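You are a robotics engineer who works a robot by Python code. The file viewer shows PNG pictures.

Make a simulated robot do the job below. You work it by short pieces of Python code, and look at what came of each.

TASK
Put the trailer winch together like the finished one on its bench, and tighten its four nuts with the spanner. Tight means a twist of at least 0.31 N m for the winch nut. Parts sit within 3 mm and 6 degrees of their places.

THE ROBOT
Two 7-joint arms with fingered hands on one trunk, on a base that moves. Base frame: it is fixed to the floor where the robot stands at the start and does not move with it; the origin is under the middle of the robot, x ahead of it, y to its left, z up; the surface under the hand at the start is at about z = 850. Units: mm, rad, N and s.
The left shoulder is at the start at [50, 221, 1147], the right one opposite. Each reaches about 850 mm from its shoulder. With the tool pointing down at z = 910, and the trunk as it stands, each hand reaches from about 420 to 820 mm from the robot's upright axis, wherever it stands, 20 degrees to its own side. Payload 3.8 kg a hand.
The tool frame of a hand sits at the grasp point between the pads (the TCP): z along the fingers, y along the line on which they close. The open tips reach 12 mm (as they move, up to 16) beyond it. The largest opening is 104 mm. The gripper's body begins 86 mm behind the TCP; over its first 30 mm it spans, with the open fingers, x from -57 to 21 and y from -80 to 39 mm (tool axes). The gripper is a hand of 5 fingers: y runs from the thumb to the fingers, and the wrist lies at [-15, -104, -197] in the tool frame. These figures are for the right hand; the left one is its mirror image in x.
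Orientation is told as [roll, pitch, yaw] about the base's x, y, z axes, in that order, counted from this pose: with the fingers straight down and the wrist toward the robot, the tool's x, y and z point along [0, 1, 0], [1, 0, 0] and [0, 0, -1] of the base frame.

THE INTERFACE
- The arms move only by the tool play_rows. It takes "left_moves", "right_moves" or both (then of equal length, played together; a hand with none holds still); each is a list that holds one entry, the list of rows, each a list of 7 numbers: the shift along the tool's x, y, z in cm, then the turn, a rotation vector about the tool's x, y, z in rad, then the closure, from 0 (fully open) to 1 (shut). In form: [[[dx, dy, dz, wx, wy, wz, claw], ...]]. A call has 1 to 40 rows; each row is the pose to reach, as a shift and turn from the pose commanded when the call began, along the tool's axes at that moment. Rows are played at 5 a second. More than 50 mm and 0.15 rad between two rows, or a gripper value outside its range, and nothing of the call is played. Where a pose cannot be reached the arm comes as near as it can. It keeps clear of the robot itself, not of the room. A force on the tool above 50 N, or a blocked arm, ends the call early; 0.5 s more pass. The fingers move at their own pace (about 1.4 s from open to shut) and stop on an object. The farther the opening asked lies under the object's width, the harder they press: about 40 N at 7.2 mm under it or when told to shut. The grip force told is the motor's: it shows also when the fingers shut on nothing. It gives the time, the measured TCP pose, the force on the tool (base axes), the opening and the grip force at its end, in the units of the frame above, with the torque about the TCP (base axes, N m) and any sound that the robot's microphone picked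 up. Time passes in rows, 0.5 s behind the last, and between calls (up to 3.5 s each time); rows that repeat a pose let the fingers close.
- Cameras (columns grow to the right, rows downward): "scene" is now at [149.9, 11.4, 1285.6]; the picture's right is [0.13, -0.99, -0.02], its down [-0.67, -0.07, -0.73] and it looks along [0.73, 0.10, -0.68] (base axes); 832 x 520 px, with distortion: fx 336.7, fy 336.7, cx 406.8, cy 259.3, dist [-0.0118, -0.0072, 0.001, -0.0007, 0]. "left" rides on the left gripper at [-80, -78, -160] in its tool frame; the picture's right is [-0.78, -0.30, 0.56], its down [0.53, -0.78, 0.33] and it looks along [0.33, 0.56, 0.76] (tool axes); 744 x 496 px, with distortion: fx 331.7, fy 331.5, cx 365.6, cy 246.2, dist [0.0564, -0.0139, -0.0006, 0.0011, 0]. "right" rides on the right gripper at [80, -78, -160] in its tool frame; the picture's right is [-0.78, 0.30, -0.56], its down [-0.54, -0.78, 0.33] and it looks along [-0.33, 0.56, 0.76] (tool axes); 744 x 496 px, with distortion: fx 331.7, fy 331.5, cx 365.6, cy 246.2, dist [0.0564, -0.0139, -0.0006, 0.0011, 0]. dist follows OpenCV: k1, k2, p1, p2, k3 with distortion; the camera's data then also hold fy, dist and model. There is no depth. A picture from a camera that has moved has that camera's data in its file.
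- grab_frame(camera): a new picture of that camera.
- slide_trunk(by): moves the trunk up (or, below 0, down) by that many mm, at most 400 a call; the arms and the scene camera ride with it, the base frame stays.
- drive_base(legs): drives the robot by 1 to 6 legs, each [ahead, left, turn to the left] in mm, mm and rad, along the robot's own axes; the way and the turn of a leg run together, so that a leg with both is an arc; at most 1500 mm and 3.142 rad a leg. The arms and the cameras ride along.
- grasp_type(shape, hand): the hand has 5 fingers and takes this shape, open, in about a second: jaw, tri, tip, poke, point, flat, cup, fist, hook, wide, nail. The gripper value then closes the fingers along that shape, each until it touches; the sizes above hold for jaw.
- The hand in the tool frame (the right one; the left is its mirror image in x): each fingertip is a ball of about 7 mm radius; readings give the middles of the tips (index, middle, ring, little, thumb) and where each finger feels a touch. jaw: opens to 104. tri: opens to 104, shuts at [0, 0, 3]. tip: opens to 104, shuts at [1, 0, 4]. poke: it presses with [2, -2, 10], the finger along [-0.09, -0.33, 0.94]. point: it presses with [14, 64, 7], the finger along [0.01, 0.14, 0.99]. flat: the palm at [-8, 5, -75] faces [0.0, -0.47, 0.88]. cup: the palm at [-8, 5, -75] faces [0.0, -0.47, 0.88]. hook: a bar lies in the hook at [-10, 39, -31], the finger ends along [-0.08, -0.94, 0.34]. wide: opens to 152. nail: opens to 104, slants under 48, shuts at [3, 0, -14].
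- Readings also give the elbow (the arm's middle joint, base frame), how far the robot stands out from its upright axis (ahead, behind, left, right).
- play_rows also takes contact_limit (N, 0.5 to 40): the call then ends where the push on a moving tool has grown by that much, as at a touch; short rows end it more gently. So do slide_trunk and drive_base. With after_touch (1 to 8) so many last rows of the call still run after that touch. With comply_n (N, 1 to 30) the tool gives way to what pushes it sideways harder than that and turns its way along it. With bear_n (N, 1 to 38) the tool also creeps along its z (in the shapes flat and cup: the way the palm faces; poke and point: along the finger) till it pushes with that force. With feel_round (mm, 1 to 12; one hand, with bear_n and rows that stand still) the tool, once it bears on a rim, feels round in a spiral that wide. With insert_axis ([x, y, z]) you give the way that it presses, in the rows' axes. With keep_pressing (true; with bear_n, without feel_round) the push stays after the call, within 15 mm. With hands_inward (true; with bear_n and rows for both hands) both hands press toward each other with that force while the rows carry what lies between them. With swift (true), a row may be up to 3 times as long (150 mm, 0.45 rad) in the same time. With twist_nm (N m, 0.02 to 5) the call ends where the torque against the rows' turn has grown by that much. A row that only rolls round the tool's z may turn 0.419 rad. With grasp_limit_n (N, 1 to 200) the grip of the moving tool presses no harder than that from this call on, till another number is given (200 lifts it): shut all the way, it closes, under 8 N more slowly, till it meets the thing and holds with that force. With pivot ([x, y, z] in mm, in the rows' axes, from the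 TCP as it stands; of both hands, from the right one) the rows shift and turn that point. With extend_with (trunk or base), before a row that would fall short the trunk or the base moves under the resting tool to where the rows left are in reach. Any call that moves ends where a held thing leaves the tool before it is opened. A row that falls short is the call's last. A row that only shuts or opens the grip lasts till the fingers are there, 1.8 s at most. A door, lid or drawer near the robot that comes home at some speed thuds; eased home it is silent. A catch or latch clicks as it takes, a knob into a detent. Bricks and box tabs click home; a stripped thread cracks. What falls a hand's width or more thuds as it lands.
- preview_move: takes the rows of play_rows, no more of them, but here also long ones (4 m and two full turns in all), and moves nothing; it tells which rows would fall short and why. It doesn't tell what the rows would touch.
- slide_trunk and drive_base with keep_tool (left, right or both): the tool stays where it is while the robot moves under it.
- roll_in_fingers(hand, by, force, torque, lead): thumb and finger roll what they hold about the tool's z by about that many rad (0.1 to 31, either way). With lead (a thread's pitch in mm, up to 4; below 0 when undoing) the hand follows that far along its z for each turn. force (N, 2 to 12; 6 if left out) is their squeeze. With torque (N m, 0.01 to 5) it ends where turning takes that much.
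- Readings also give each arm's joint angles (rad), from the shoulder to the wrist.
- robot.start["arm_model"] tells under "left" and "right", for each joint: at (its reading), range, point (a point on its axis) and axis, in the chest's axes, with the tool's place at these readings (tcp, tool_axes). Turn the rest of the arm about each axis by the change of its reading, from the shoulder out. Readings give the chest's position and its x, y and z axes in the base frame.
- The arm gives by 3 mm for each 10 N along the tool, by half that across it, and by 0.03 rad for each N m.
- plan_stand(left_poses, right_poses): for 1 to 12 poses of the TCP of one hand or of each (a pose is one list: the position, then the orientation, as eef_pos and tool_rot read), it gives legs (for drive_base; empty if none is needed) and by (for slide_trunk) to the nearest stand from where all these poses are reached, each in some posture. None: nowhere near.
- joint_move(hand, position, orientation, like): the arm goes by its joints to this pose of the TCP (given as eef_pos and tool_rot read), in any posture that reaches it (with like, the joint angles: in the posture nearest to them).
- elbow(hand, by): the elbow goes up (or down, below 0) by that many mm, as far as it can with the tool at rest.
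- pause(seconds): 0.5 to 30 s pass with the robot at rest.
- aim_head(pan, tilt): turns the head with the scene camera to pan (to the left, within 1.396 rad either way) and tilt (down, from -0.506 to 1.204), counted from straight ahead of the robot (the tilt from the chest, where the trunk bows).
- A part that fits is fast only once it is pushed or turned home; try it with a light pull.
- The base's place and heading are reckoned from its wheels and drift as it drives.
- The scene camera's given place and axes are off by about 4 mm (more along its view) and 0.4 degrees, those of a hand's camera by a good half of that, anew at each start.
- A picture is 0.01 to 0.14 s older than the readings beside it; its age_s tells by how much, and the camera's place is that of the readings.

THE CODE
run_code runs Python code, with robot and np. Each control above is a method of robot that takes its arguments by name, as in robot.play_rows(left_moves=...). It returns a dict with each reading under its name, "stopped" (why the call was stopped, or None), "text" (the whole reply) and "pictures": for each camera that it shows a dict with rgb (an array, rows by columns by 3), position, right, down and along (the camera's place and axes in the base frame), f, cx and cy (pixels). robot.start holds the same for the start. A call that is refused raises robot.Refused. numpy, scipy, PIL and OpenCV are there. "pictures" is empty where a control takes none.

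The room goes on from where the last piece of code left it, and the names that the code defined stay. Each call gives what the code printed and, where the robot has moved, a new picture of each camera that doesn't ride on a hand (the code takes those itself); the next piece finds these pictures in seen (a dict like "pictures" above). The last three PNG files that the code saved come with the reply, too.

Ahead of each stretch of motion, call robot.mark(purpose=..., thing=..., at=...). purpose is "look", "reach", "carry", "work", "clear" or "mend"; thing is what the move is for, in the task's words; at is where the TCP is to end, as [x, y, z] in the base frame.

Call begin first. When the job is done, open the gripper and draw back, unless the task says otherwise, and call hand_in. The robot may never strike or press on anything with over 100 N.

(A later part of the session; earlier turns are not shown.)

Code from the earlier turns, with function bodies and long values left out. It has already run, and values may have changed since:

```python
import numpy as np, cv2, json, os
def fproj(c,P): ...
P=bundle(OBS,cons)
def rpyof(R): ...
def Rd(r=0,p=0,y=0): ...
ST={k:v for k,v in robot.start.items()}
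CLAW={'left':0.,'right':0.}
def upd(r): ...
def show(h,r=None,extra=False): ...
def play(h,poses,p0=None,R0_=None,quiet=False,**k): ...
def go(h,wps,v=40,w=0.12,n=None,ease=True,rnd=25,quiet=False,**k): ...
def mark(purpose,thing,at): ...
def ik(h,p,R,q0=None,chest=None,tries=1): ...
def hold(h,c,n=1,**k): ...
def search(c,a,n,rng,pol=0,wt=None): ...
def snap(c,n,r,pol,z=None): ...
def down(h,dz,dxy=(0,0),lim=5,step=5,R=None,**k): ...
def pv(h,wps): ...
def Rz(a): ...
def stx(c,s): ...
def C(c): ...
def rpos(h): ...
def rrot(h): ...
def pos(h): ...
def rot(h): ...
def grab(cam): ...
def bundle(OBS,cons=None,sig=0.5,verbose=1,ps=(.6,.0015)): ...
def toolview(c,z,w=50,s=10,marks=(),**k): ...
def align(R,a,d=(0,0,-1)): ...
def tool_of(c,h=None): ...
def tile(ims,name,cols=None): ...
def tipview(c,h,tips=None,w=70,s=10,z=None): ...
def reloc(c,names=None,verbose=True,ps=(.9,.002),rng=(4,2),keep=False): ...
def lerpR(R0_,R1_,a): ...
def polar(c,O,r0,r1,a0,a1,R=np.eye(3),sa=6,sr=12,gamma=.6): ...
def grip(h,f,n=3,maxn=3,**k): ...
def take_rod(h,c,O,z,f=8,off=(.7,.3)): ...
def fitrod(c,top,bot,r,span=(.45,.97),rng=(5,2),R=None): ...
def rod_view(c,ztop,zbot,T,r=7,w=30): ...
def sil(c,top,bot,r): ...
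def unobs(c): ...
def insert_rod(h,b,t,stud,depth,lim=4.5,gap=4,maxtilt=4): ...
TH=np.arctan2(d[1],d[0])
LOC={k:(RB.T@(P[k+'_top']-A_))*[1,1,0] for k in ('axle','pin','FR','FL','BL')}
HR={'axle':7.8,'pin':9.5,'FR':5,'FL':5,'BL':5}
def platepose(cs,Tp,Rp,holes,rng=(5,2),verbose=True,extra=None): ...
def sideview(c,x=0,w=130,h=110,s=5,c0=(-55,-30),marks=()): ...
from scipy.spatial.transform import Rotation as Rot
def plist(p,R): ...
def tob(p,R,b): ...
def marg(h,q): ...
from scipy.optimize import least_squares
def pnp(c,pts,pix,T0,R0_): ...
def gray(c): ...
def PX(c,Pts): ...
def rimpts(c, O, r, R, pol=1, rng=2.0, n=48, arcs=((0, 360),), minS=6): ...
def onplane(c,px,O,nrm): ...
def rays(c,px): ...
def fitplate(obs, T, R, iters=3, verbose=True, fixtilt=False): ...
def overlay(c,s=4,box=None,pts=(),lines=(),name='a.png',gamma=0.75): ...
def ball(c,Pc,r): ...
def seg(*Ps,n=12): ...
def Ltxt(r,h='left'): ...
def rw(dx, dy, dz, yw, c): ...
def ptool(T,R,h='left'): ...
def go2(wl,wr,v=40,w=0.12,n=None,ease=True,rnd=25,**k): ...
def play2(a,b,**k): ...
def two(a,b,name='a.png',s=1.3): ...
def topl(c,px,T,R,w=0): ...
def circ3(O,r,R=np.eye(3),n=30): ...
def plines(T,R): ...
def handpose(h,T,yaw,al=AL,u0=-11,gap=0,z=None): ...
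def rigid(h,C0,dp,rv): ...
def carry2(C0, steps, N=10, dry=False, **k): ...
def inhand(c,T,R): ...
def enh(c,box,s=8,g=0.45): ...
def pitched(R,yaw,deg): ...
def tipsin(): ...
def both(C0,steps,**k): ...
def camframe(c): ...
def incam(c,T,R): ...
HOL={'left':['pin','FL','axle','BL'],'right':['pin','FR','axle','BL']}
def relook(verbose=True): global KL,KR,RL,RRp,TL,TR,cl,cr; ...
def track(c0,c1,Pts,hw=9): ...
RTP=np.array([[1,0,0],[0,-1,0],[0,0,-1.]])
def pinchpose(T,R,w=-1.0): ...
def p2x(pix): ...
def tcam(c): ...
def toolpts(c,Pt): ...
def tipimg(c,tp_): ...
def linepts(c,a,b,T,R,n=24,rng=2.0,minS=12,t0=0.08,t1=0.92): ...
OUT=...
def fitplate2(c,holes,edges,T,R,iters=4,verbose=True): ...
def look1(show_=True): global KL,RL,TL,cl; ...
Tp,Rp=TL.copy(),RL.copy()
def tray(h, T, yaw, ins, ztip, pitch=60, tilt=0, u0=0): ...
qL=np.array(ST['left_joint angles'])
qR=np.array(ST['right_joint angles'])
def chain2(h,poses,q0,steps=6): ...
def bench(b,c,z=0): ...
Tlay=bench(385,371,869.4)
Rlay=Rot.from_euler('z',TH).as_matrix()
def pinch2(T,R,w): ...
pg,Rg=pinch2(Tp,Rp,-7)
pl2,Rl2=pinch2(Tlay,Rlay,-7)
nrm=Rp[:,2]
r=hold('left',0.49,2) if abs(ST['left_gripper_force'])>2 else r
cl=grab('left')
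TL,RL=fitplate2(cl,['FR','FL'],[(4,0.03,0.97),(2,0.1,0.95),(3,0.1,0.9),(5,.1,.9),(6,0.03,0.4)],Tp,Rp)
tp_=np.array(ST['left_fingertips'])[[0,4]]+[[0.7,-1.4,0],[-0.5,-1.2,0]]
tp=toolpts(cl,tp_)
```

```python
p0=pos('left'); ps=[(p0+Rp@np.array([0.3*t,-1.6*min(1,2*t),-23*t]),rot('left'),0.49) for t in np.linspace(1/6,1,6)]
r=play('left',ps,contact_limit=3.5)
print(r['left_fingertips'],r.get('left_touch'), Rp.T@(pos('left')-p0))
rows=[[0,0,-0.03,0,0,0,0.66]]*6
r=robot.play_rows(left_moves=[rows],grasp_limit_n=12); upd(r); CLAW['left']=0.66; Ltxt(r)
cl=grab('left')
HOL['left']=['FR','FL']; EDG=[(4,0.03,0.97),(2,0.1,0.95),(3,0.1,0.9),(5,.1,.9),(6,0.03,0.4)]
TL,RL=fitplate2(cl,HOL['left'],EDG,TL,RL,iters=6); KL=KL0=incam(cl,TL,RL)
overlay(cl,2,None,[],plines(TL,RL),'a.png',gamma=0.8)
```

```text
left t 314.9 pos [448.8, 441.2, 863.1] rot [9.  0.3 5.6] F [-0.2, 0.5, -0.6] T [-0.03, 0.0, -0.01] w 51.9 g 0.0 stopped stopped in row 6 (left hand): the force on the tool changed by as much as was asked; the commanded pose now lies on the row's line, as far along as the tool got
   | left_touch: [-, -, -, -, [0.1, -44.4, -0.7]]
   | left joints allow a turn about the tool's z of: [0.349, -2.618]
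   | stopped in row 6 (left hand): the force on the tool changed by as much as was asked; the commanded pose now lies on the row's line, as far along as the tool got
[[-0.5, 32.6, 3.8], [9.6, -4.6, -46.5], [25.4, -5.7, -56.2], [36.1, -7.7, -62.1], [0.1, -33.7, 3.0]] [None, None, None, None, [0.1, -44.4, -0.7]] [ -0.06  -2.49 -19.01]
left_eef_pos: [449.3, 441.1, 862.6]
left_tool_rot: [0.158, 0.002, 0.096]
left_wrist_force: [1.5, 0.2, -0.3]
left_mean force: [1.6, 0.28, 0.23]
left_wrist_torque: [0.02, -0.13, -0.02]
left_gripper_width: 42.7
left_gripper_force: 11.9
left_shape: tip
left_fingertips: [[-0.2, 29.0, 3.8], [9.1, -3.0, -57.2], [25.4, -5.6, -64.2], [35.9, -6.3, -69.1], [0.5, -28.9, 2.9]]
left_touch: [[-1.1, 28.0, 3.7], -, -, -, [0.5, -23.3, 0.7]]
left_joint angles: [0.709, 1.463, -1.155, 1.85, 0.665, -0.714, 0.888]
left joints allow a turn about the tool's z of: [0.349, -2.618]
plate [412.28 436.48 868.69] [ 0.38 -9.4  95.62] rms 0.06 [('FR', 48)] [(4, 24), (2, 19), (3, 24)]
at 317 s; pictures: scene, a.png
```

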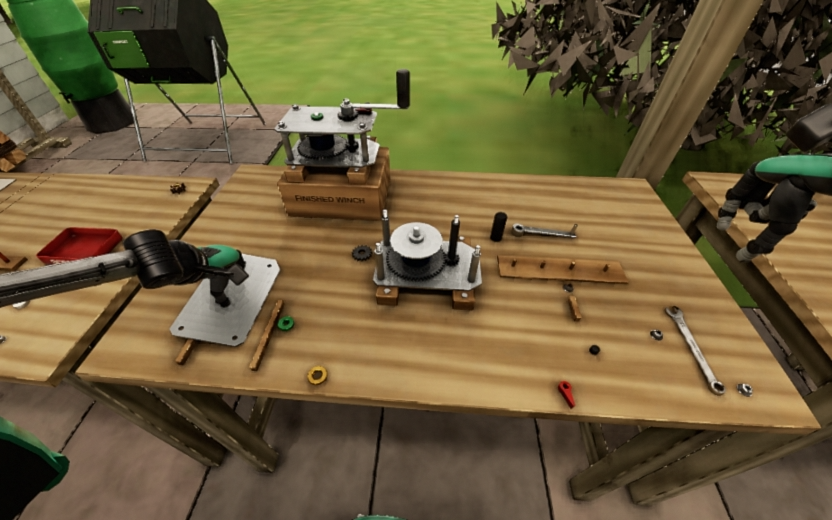

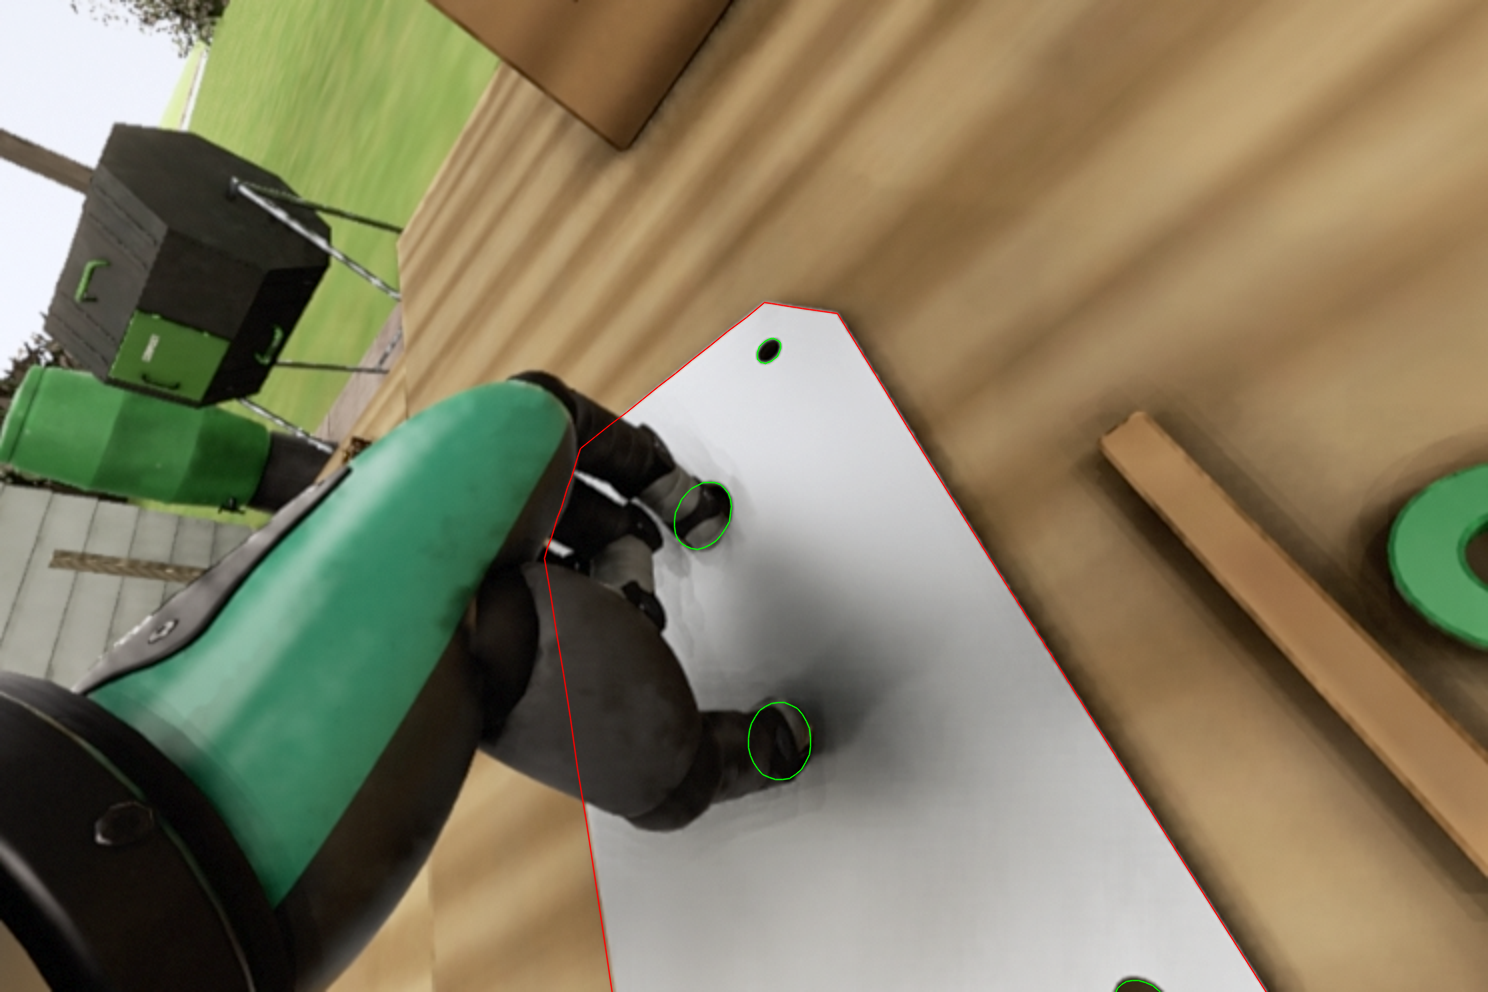

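```python
import inspect
look1()
print(TL, np.degrees(Rot.from_matrix(RL).as_euler('xyz')))
cs=grab('scene'); overlay(cs,2,None,[],plines(TL,RL),'b.png')
show('left',None,True)
print(pl2,Tlay, rpyof(Rl2), CLAW)
print(LOC,HR,HOL,EDG)
```

```text
plate [412.31 436.49 868.68] [ 0.39 -9.41 95.62] rms 0.06 [('FR', 48)] [(4, 24), (2, 19), (3, 24)]
since grip hole/end slip [[0.0, -0.03, -0.01], [0.0, -0.03, -0.0]] turn [ 0.01 -0.01  0.  ]
since last hole/end slip [[0.0, -0.03, -0.01], [0.0, -0.03, -0.0]] turn [ 0.01 -0.01  0.  ]
[412.31 436.49 868.68] [ 0.39 -9.41 95.62]
left t 316.6 pos [449.3, 441.1, 862.6] rot [9.1 0.1 5.5] F [1.5, 0.2, -0.3] T [0.02, -0.13, -0.02] w 42.7 g 11.9 stopped None
   | left_mean force: [1.6, 0.28, 0.23]
   | left_touch: [[-1.1, 28.0, 3.7], -, -, -, [0.5, -23.3, 0.7]]
   | right_mean force: [0.23, 0.07, -0.13]
   | left joints allow a turn about the tool's z of: [0.349, -2.618]
   tips [[-0.2, 29.0, 3.8], [9.1, -3.0, -57.2], [25.4, -5.6, -64.2], [35.9, -6.3, -69.1], [0.5, -28.9, 2.9]] q [0.709, 1.463, -1.155, 1.85, 0.665, -0.714, 0.888]
[339.51 381.91 865.9 ] [335.09 416.63 869.4 ] [ 0.    0.   -1.44] {'left': 0.66, 'right': 0.58}
{'axle': array([0., 0., 0.]), 'pin': array([  0.01, -70.94,   0.  ]), 'FR': array([ -42.01, -110.09,    0.  ]), 'FL': array([-48.18,  65.17,  -0.  ]), 'BL': array([48.07, 65.17,  0.  ])} {'axle': 9, 'pin': 11, 'FR': 4.4, 'FL': 4.4, 'BL': 4.4} {'left': ['FR', 'FL'], 'right': ['pin', 'FR', 'axle', 'BL']} [(4, 0.03, 0.97), (2, 0.1, 0.95), (3, 0.1, 0.9), (5, 0.1, 0.9), (6, 0.03, 0.4)]
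at 317 s; pictures: a.png, b.png
```

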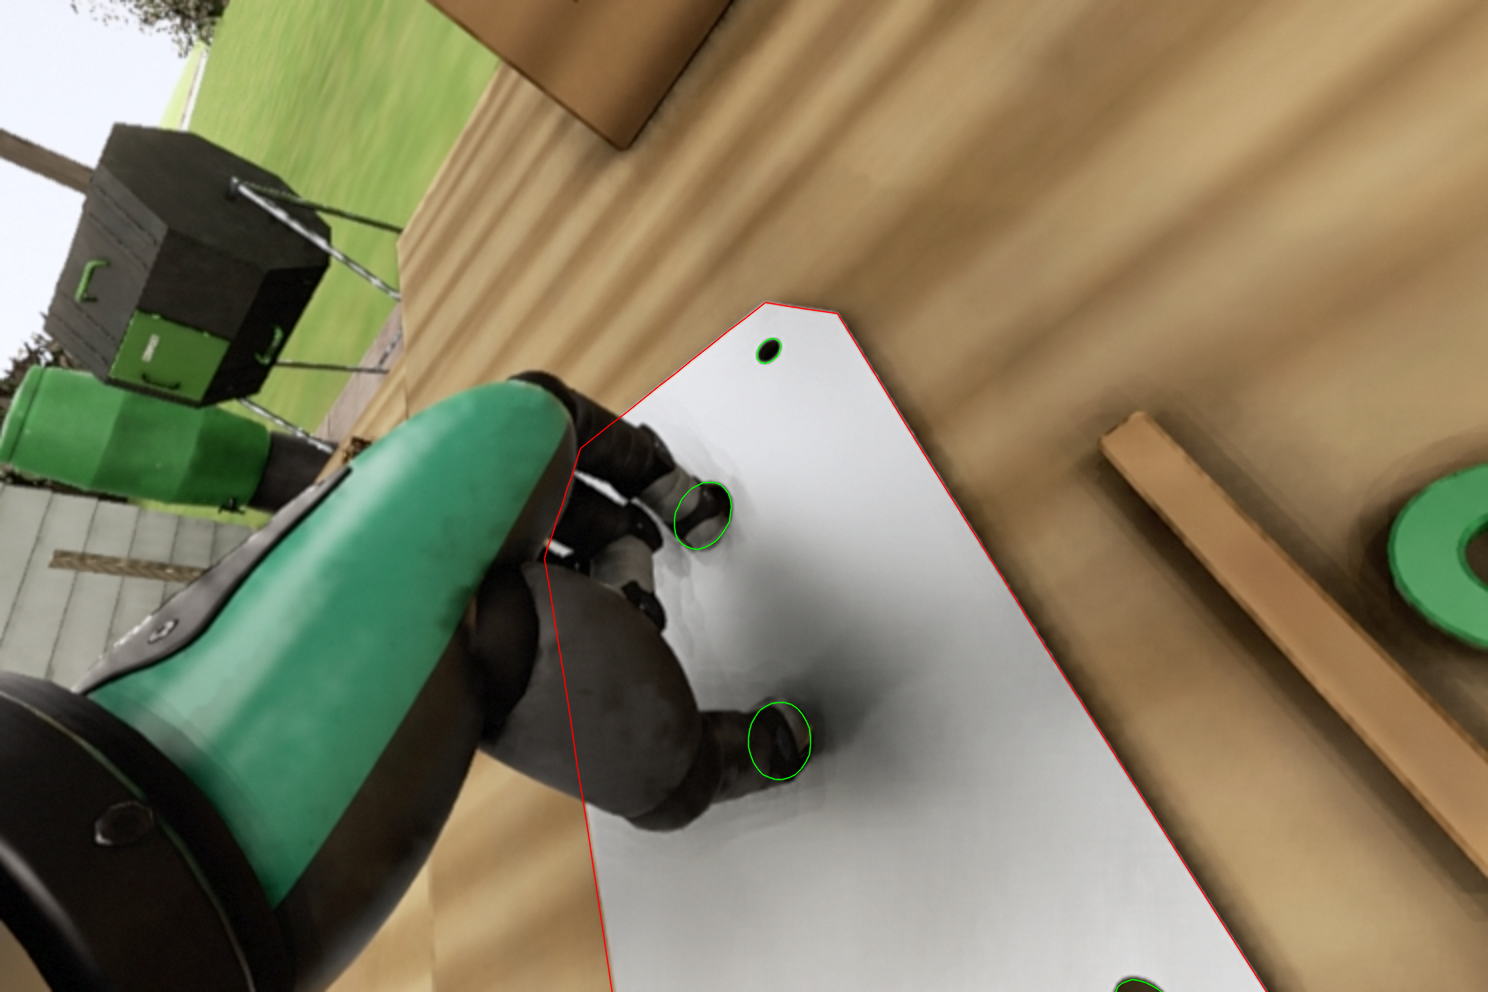

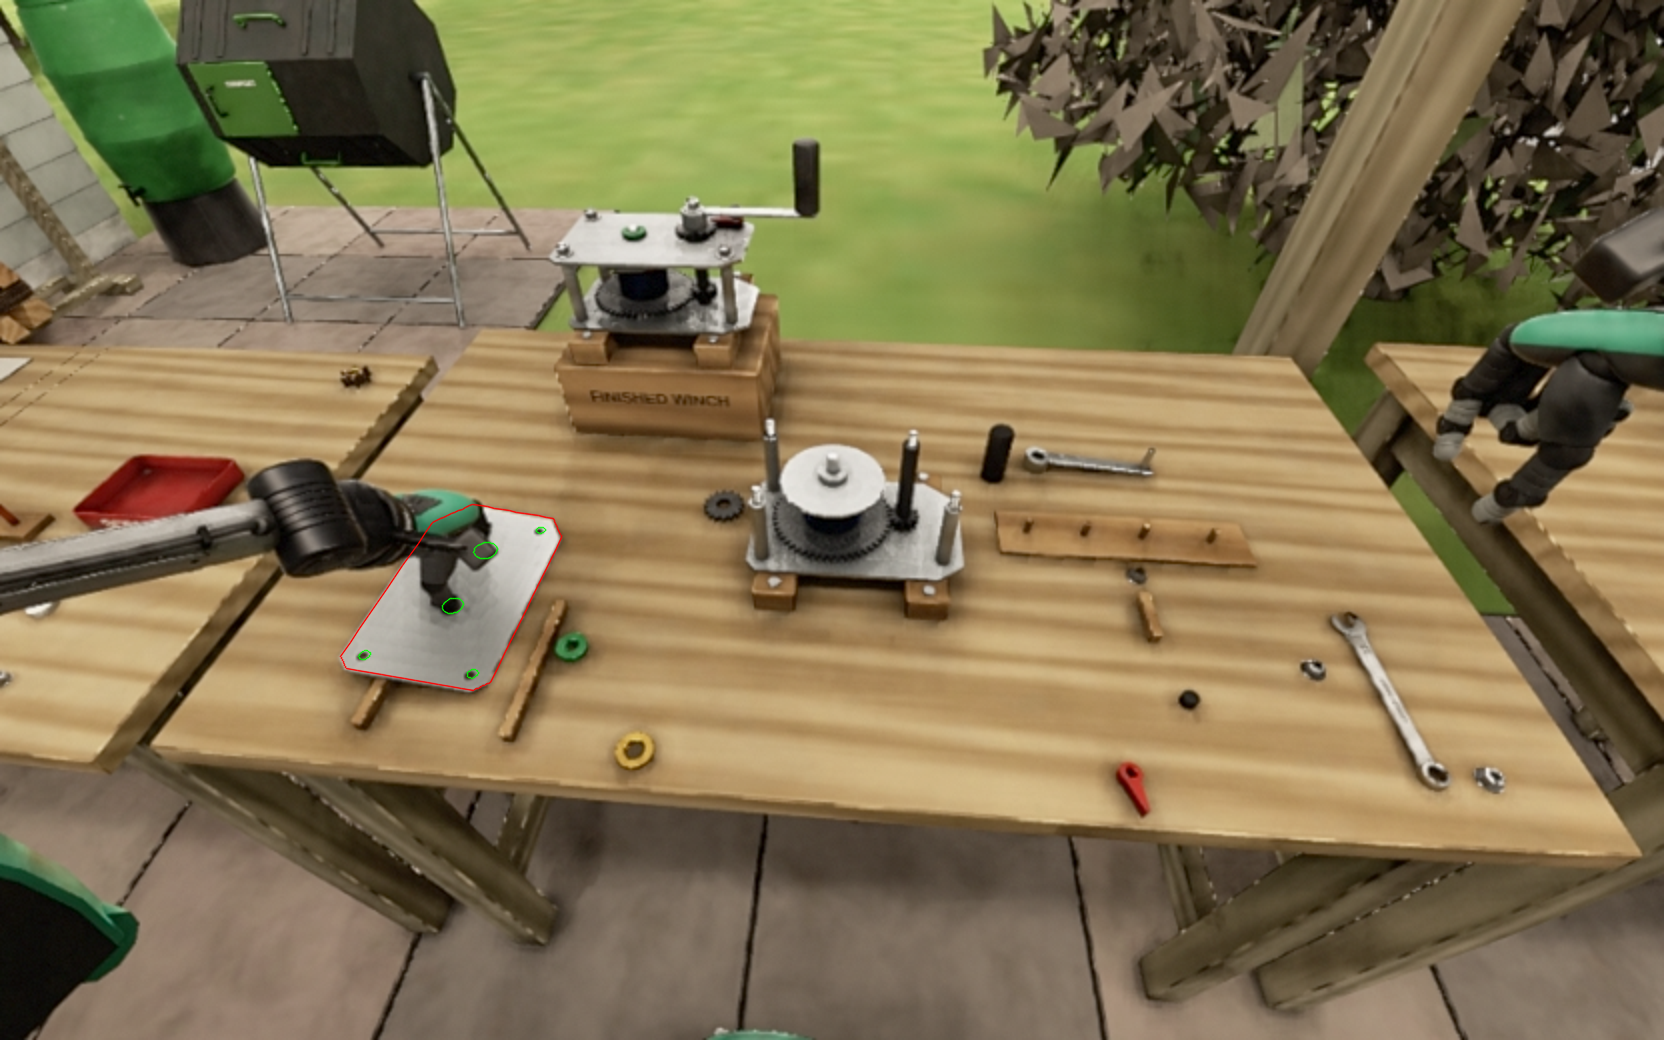

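```python
mark('carry','top plate',pl2)
p=pos('left');R=rot('left')
r=play('left',[(p+[0,0,z],R,CLAW['left']) for z in (1,2.5,4,6,8,10,12,14,14,14)],grasp_limit_n=12)
show('left',r,True)
cl=grab('left'); o,M=camframe(cl); T_,R_=o+M@KL[0],M@KL[1]
overlay(cl,2,None,[],plines(T_,R_),'a.png',gamma=0.8)
cs=grab('scene'); overlay(cs,4,(100,200,400,400),[],plines(T_,R_),'b.png')
```

```text
left t 318.7 pos [449.1, 441.8, 877.4] rot [9.  0.2 5.6] F [-0.3, 0.3, -8.4] T [-0.02, 0.0, 0.01] w 41.6 g 11.6 stopped None
   | left_mean force: [0.25, -0.12, -7.07]
   | left_touch: [[0.4, 25.1, -1.5], -, -, -, [0.5, -25.0, 3.1]]
   | right_mean force: [0.57, 0.32, -0.15]
   | left joints allow a turn about the tool's z of: [3.142, -2.618]
left t 318.7 pos [449.1, 441.8, 877.4] rot [9.  0.2 5.6] F [-0.3, 0.3, -8.4] T [-0.02, 0.0, 0.01] w 41.6 g 11.6 stopped None
   | left_mean force: [0.25, -0.12, -7.07]
   | left_touch: [[0.4, 25.1, -1.5], -, -, -, [0.5, -25.0, 3.1]]
   | right_mean force: [0.57, 0.32, -0.15]
   | left joints allow a turn about the tool's z of: [3.142, -2.618]
   tips [[0.5, 28.0, 4.1], [8.7, -2.2, -59.2], [24.9, -4.8, -65.2], [37.3, -5.3, -70.2], [0.4, -29.4, 3.1]] q [0.723, 1.487, -1.138, 1.876, 0.71, -0.737, 0.859]
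at 319 s; pictures: scene, a.png, b.png
```

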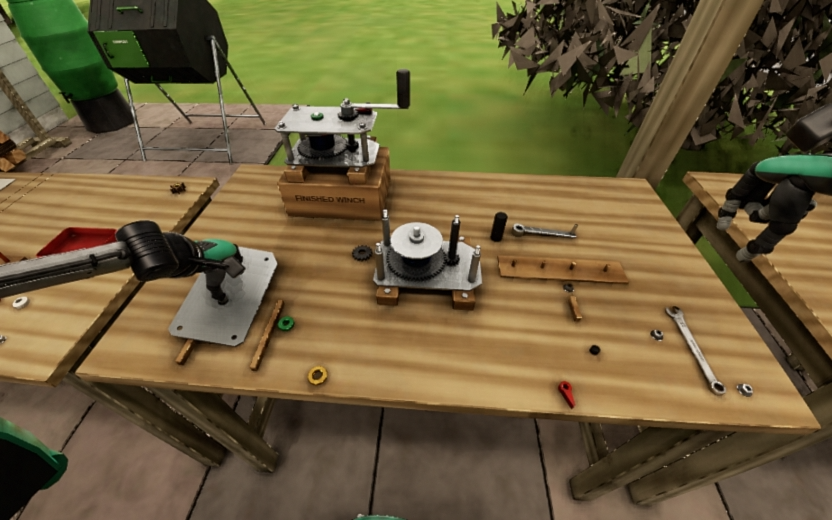

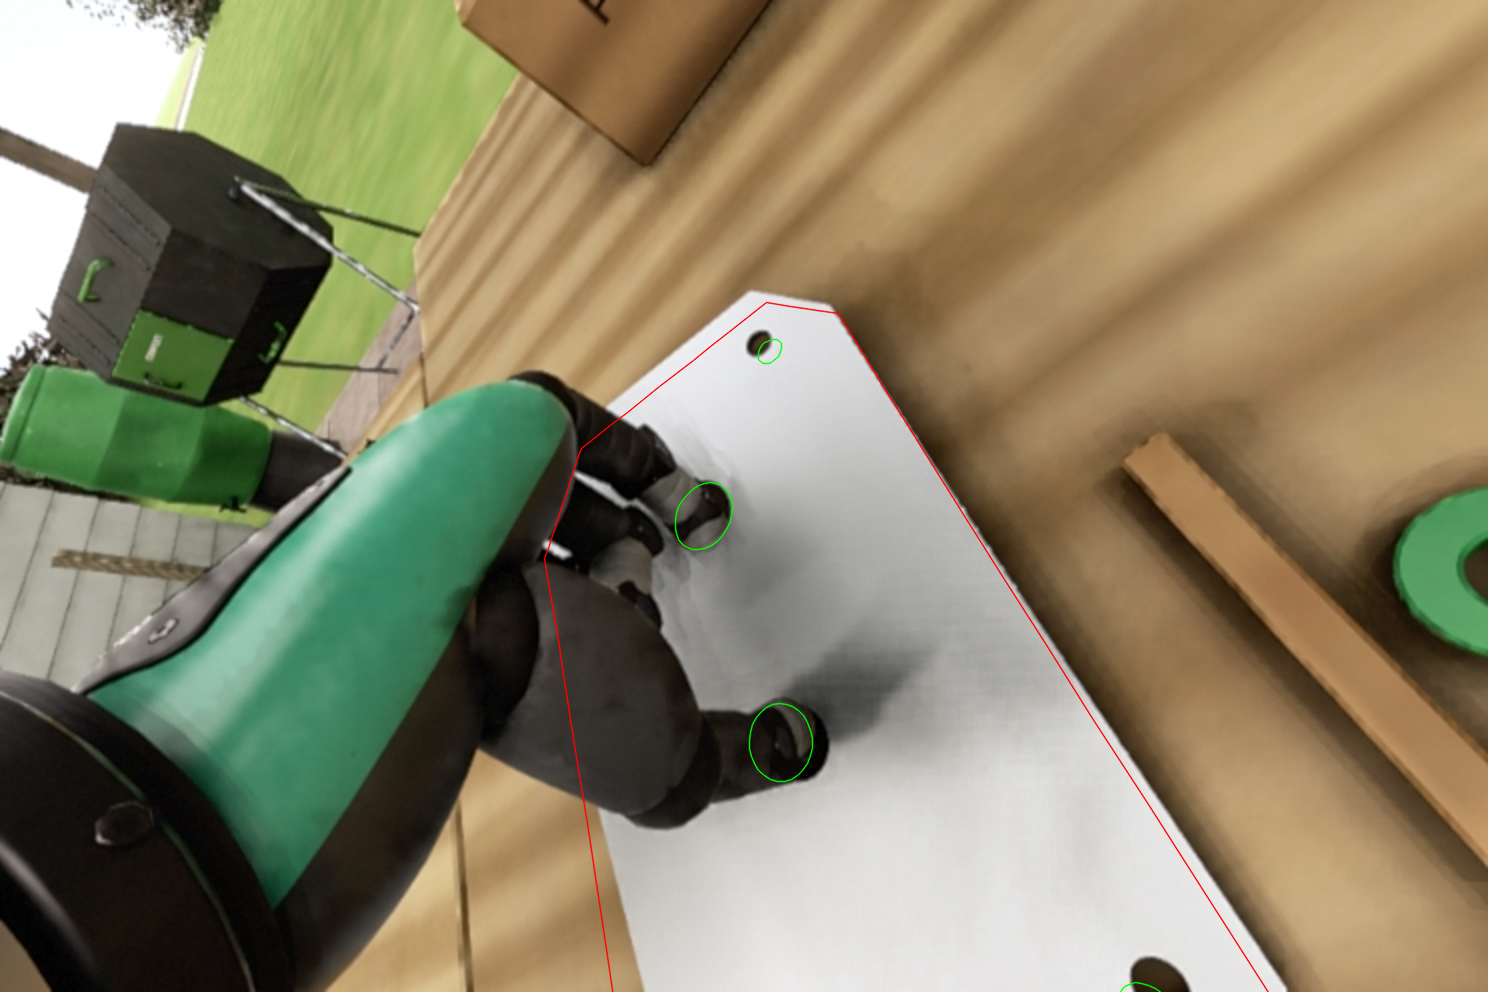

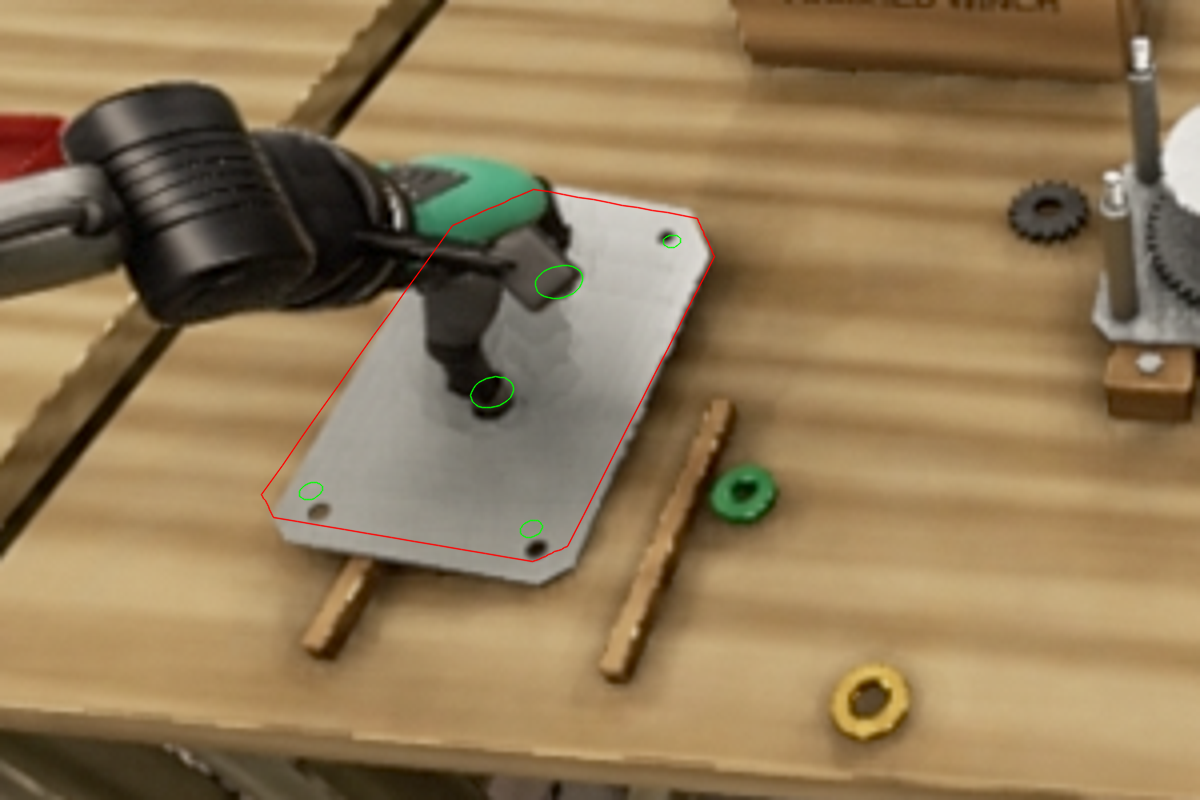

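```python
print(OUT)
pts=[LOC['FR'],LOC['FL'],LOC['axle']]+[OUT[i] for i in range(len(OUT))]
print(PX(cl,np.array([T_+R_@p for p in pts]))*2)
```

```text
[[  66.3   70.5    0. ]
 [  66.3  -95.     0. ]
 [  39.7 -129.2    0. ]
 [ -48.2 -129.2    0. ]
 [ -66.3 -105.     0. ]
 [ -66.3   70.5    0. ]
 [ -55.5   80.3    0. ]
 [  55.5   80.3    0. ]
 [  66.3   70.5    0. ]]
[[ 768.82  350.32]
 [1147.72 1015.39]
 [ 778.98  740.58]
 [ 643.48 1198.81]
 [ 543.97  558.  ]
 [ 580.1   447.81]
 [ 765.    301.55]
 [ 837.95  312.69]
 [1290.75 1027.35]
 [1265.94 1129.57]
 [ 693.84 1256.32]
 [ 643.48 1198.81]]
at 319 s; pictures: none, as the robot has not moved
```

```python
pts=[LOC['FR'],OUT[3],OUT[4],LOC['FL']]
pix=p2x([(759,344),(751,290),(831,305),(1160,981)])
T1,R1,f=pnp(cl,pts,pix,T_,R_); print(T1,Rot.from_matrix(R1).as_euler('xyz',degrees=True),f.round(2))
# constrain using scene too
def joint(obs,T0,R0_):
    def f(x):
        R=Rot.from_rotvec(x[3:6]).as_matrix()@R0_; T=T0+x[:3]; res=[]
        for c,pts,pix,off in obs:
            for p,q in zip(pts,pix): res.append(np.array(fproj(c,T+R@np.array(p)+off)).ravel()[:2]-np.array(q))
        return np.concatenate(res)
    s=least_squares(f,np.zeros(6),x_scale=[1,1,1,.01,.01,.01]); return T0+s.x[:3],Rot.from_rotvec(s.x[3:6]).as_matrix()@R0_,s.fun
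def p4x(pix,x0,y0,s=4): return [((a+.5)/s-.5+x0,(b+.5)/s-.5+y0) for a,b in pix]
T2,R2,f=joint([(cl,pts,pix,0),(cs,[LOC['FR'],LOC['FL'],LOC['BL']],p4x([(666,237),(536,549),(318,511)],100,200),0)],T_,R_); print(T2,Rot.from_matrix(R2).as_euler('xyz',degrees=True),f.round(2))
TL,RL=fitplate2(cl,HOL['left'],EDG,T2,R2,iters=6)
overlay(cl,2,None,[],plines(TL,RL),'a.png',gamma=0.8)
for k in('axle','pin'): print(k, rot('left').T@(TL+RL@LOC[k]-pos('left')))
print([(TL+RL@(p-[0,0,4])).round(1) for p in OUT])
```

```text
[411.96 438.36 873.2 ] [-7.91 -9.28 96.25] [ 0.21 -0.14  0.02 -0.12 -0.24  0.22  0.02  0.01]
[411.74 437.87 876.14] [ -7.68 -12.15  96.65] [-0.19 -0.4  -0.08 -0.09  0.09  0.88 -0.35  0.55  0.59 -0.87  1.97 -0.01  1.35 -0.35]
plate [412.12 437.74 876.56] [ -6.54 -10.23  96.49] rms 0.06 [('FR', 48), ('FL', 25)] [(4, 24), (2, 19), (3, 24)]
axle [  0.03 -37.35   1.01]
pin [ 1.01 33.11 -7.17]
[array([335.4, 496.8, 876.5]), array([499.1, 512.1, 895.1]), array([535.9, 489.2, 894.2]), array([545.7, 403.3, 878.6]), array([523.8, 383.4, 872.6]), array([350.1, 367.2, 853. ]), array([339.2, 376.8, 853.8]), array([326.9, 485.4, 873.5]), array([335.4, 496.8, 876.5])]
at 319 s; pictures: a.png
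```

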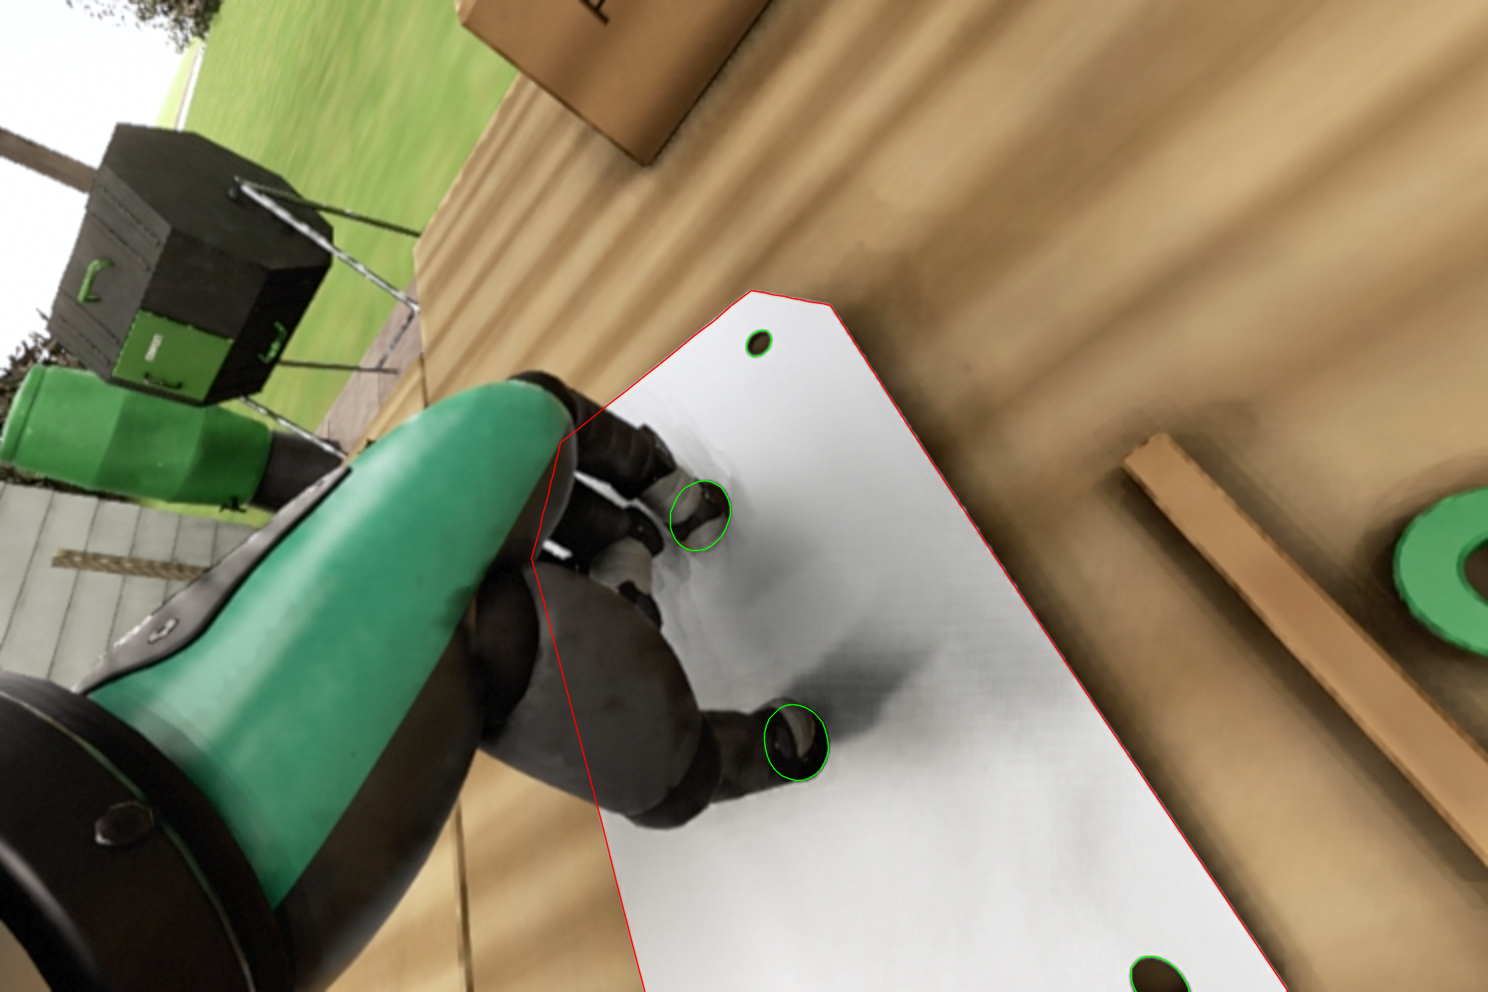

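```python
mark('mend','top plate',[449.3,441.1,861.5])
KL=incam(cl,TL,RL)
p=pos('left');R=rot('left')
r=play('left',[(p+[0,0,-z],R,CLAW['left']) for z in (3,6,9,11.5,13.5,15,16,16,16)],grasp_limit_n=12)
print(r['left_fingertips'])
cl=grab('left'); 
TL,RL=fitplate2(cl,HOL['left'],EDG,np.array([412.31,436.49,868.68]),Rot.from_euler('xyz',[0.39,-9.41,95.62],degrees=True).as_matrix(),iters=8)
overlay(cl,2,None,[],plines(TL,RL),'a.png',gamma=0.8)
for k in('axle','pin'): print(k, rot('left').T@(TL+RL@LOC[k]-pos('left')))
```

```text
left t 320.6 pos [447.4, 443.2, 862.2] rot [9.1 0.3 5.8] F [0.0, 0.6, -3.0] T [-0.02, -0.02, 0.05] w 42.2 g 12.5 stopped None
   | left_mean force: [-0.15, -0.35, -2.62]
   | left_touch: [[-0.5, 27.2, 3.3], -, -, -, [1.0, -25.3, 1.1]]
   | right_mean force: [0.01, 0.06, 0.15]
   | left joints allow a turn about the tool's z of: [0.349, -2.618]
[[-0.4, 29.5, 3.6], [8.7, -2.2, -59.2], [24.9, -4.8, -65.2], [37.3, -5.3, -70.2], [0.2, -29.3, 2.7]]
plate [411.4  438.84 867.05] [-0.09 -9.47 95.4 ] rms 0.06 [('FR', 48)] [(4, 24), (2, 20), (3, 24)]
axle [  0.67 -36.43  -4.62]
pin [ 0.23 34.51 -5.16]
at 321 s; pictures: scene, a.png
```

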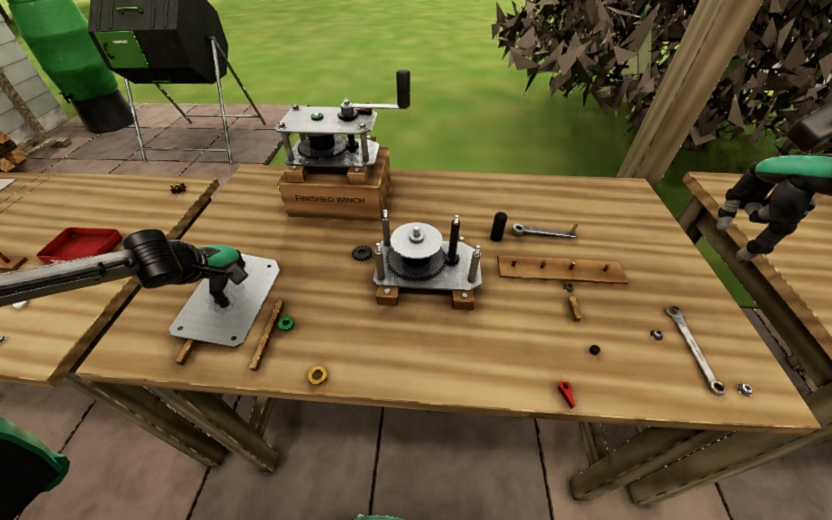

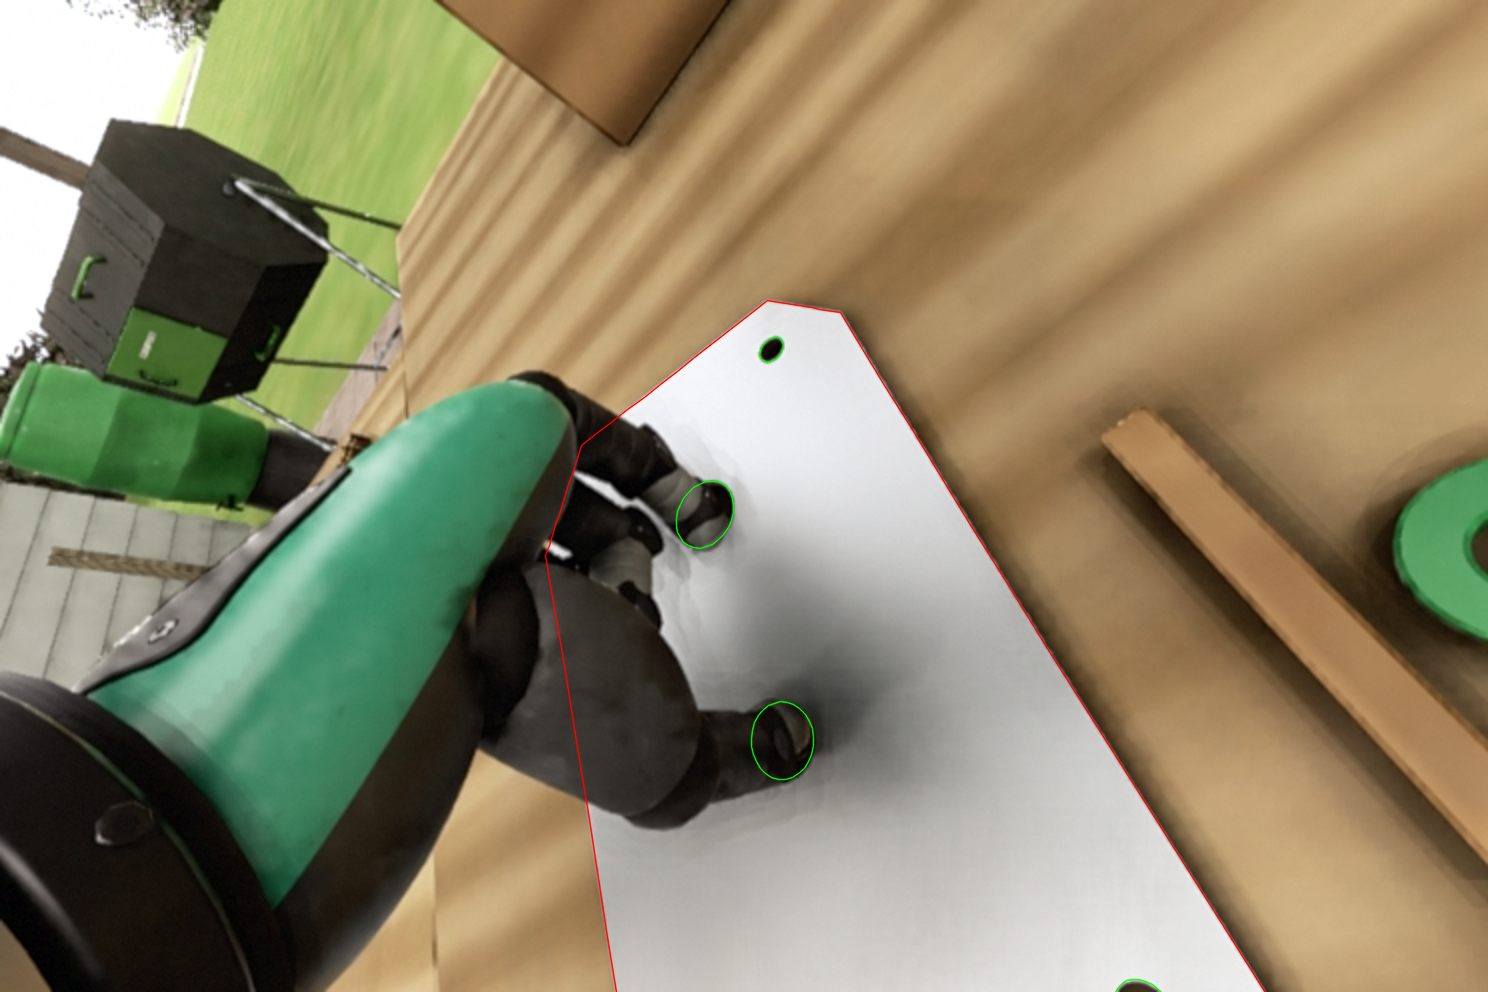

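```python
p=pos('left');R=rot('left')
r=play('left',[(p+[0,0,-z],R,0.72) for z in (1,1.5,1.5,1.5,1.5,1.5)],grasp_limit_n=20)
print(r['left_fingertips'])
KL=incam(cl,TL,RL); KL0=KL
look1()
for k in('axle','pin'): print(k, rot('left').T@(TL+RL@LOC[k]-pos('left')))
```

```text
left t 321.9 pos [449.0, 441.5, 861.6] rot [8.9 0.4 5.5] F [1.1, -0.3, -2.0] T [-0.02, 0.01, -0.02] w 35.3 g 19.6 stopped None
   | left_mean force: [1.2, -0.35, -1.56]
   | left_touch: [[-2.3, 28.2, -12.2], -, -, -, [0.3, -22.6, -4.2]]
   | right_mean force: [0.03, -0.34, 0.06]
   | left joints allow a turn about the tool's z of: [0.349, -2.618]
[[-0.9, 21.9, 3.2], [8.7, -2.2, -59.2], [24.9, -4.8, -65.2], [37.3, -5.3, -70.2], [-0.4, -23.4, 2.4]]
plate [412.65 428.53 883.6 ] [-7.66  2.65 91.63] rms 0.45 [('FR', 33)] [(4, 20), (2, 22)]
since grip hole/end slip [[-5.62, 0.89, 17.12], [-3.24, 0.14, 7.11]] turn [-7.87 12.29 -2.8 ]
since last hole/end slip [[-5.62, 0.89, 17.12], [-3.24, 0.14, 7.11]] turn [-7.87 12.29 -2.8 ]
axle [ -5.33 -37.73 -22.84]
pin [ -8.    32.38 -33.32]
at 322 s; pictures: scene, a.png
```

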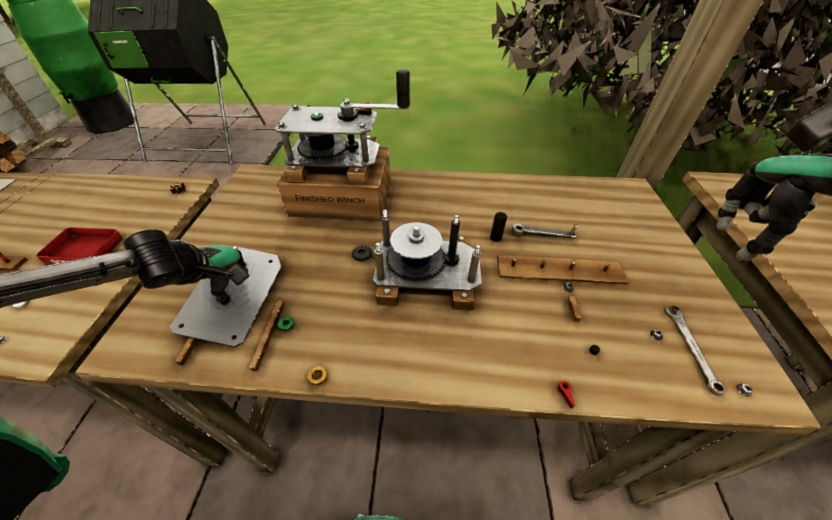

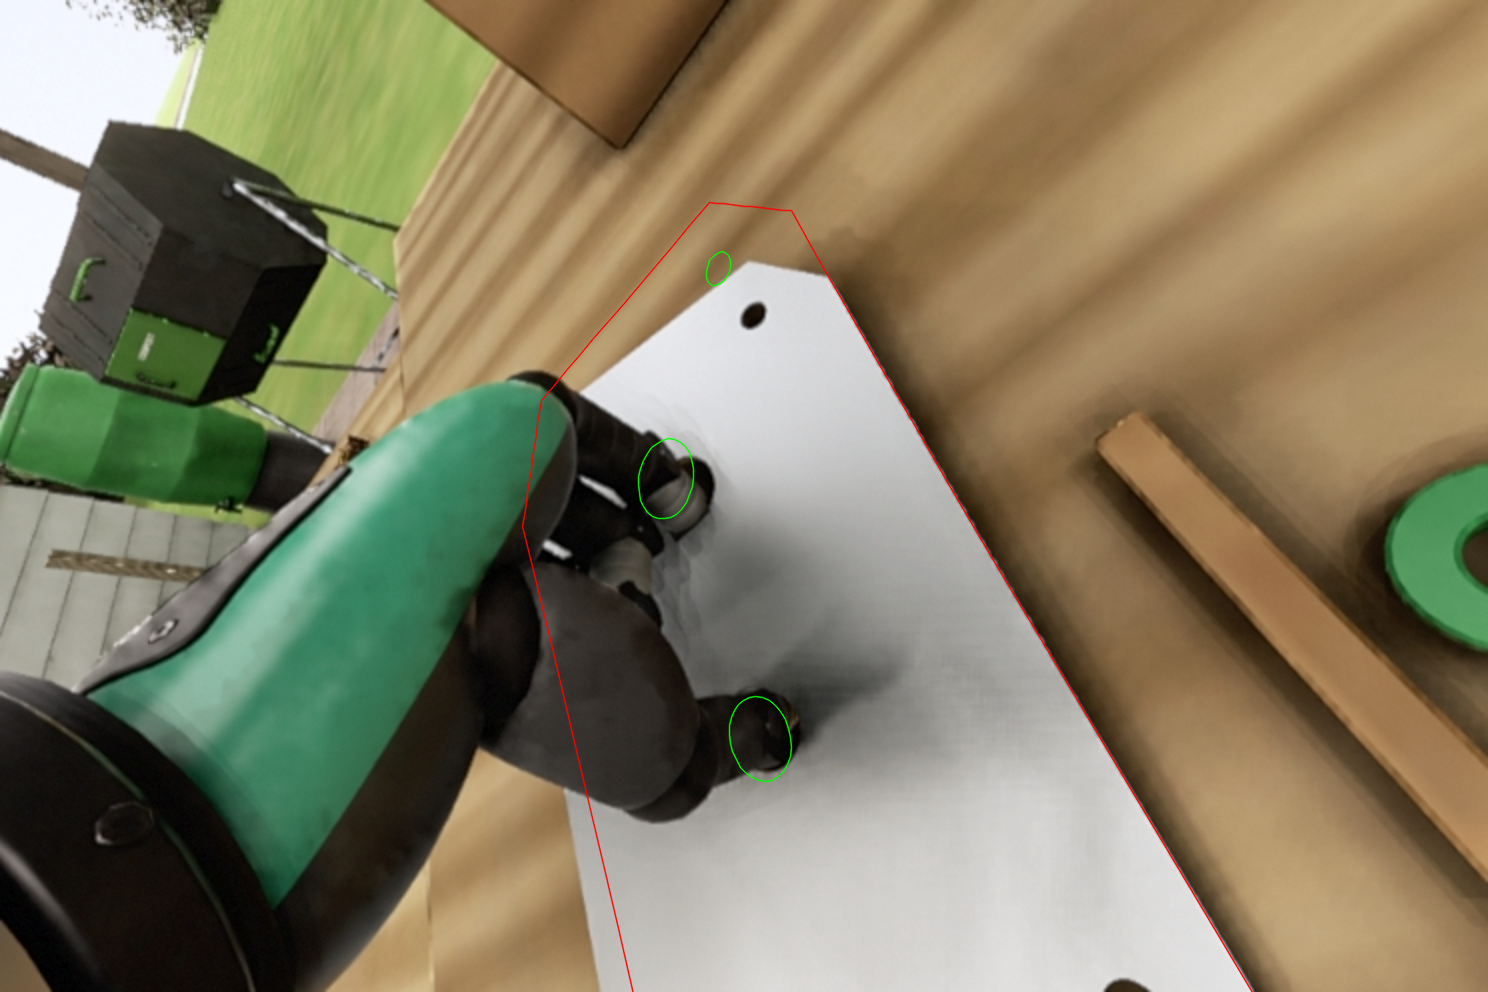

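```python
pts=[LOC['FR'],OUT[3],OUT[4],LOC['FL']]
pix=p2x([(753,315),(748,262),(827,275),(1132,1003)])
T1,R1,f=pnp(cl,pts,pix,T_,R_); print(T1,Rot.from_matrix(R1).as_euler('xyz',degrees=True),f.round(2))
TL,RL=fitplate2(cl,HOL['left'],EDG,np.array([412,438,872.]),Rot.from_euler('xyz',[-7,-9.5,95.5],degrees=True).as_matrix(),iters=1)
TL,RL=fitplate2(cl,HOL['left'],EDG,T1,R1,iters=8)
overlay(cl,2,None,[],plines(TL,RL),'a.png',gamma=0.8)
for k in('axle','pin'): print(k, rot('left').T@(TL+RL@LOC[k]-pos('left')))
print([(TL+RL@(p-[0,0,4])).round(1) for p in OUT])
KL=incam(cl,TL,RL); KL0=KL
```

```text
[417.28 433.71 873.84] [-3.3  -9.37 94.06] [-0.05 -0.01  0.36 -0.26 -0.34  0.24  0.04 -0.  ]
plate [410.94 438.01 871.48] [ -7.86 -10.46  94.55] rms 0.02 [] [(2, 18)]
plate [415.86 434.   873.88] [-4.31 -9.99 93.71] rms 0.07 [('FR', 48)] [(4, 23), (2, 21), (3, 24)]
axle [ -1.77 -33.95 -12.47]
pin [ -3.92  36.7  -18.63]
[array([341.7, 496.2, 876.2]), array([506.5, 504.8, 888.5]), array([542.3, 480.4, 886.4]), array([547.9, 394. , 871.2]), array([524.9, 375. , 866.2]), array([350.1, 365.9, 853.2]), array([339.7, 376. , 854.4]), array([332.6, 485.1, 873.6]), array([341.7, 496.2, 876.2])]
at 322 s; pictures: a.png
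```

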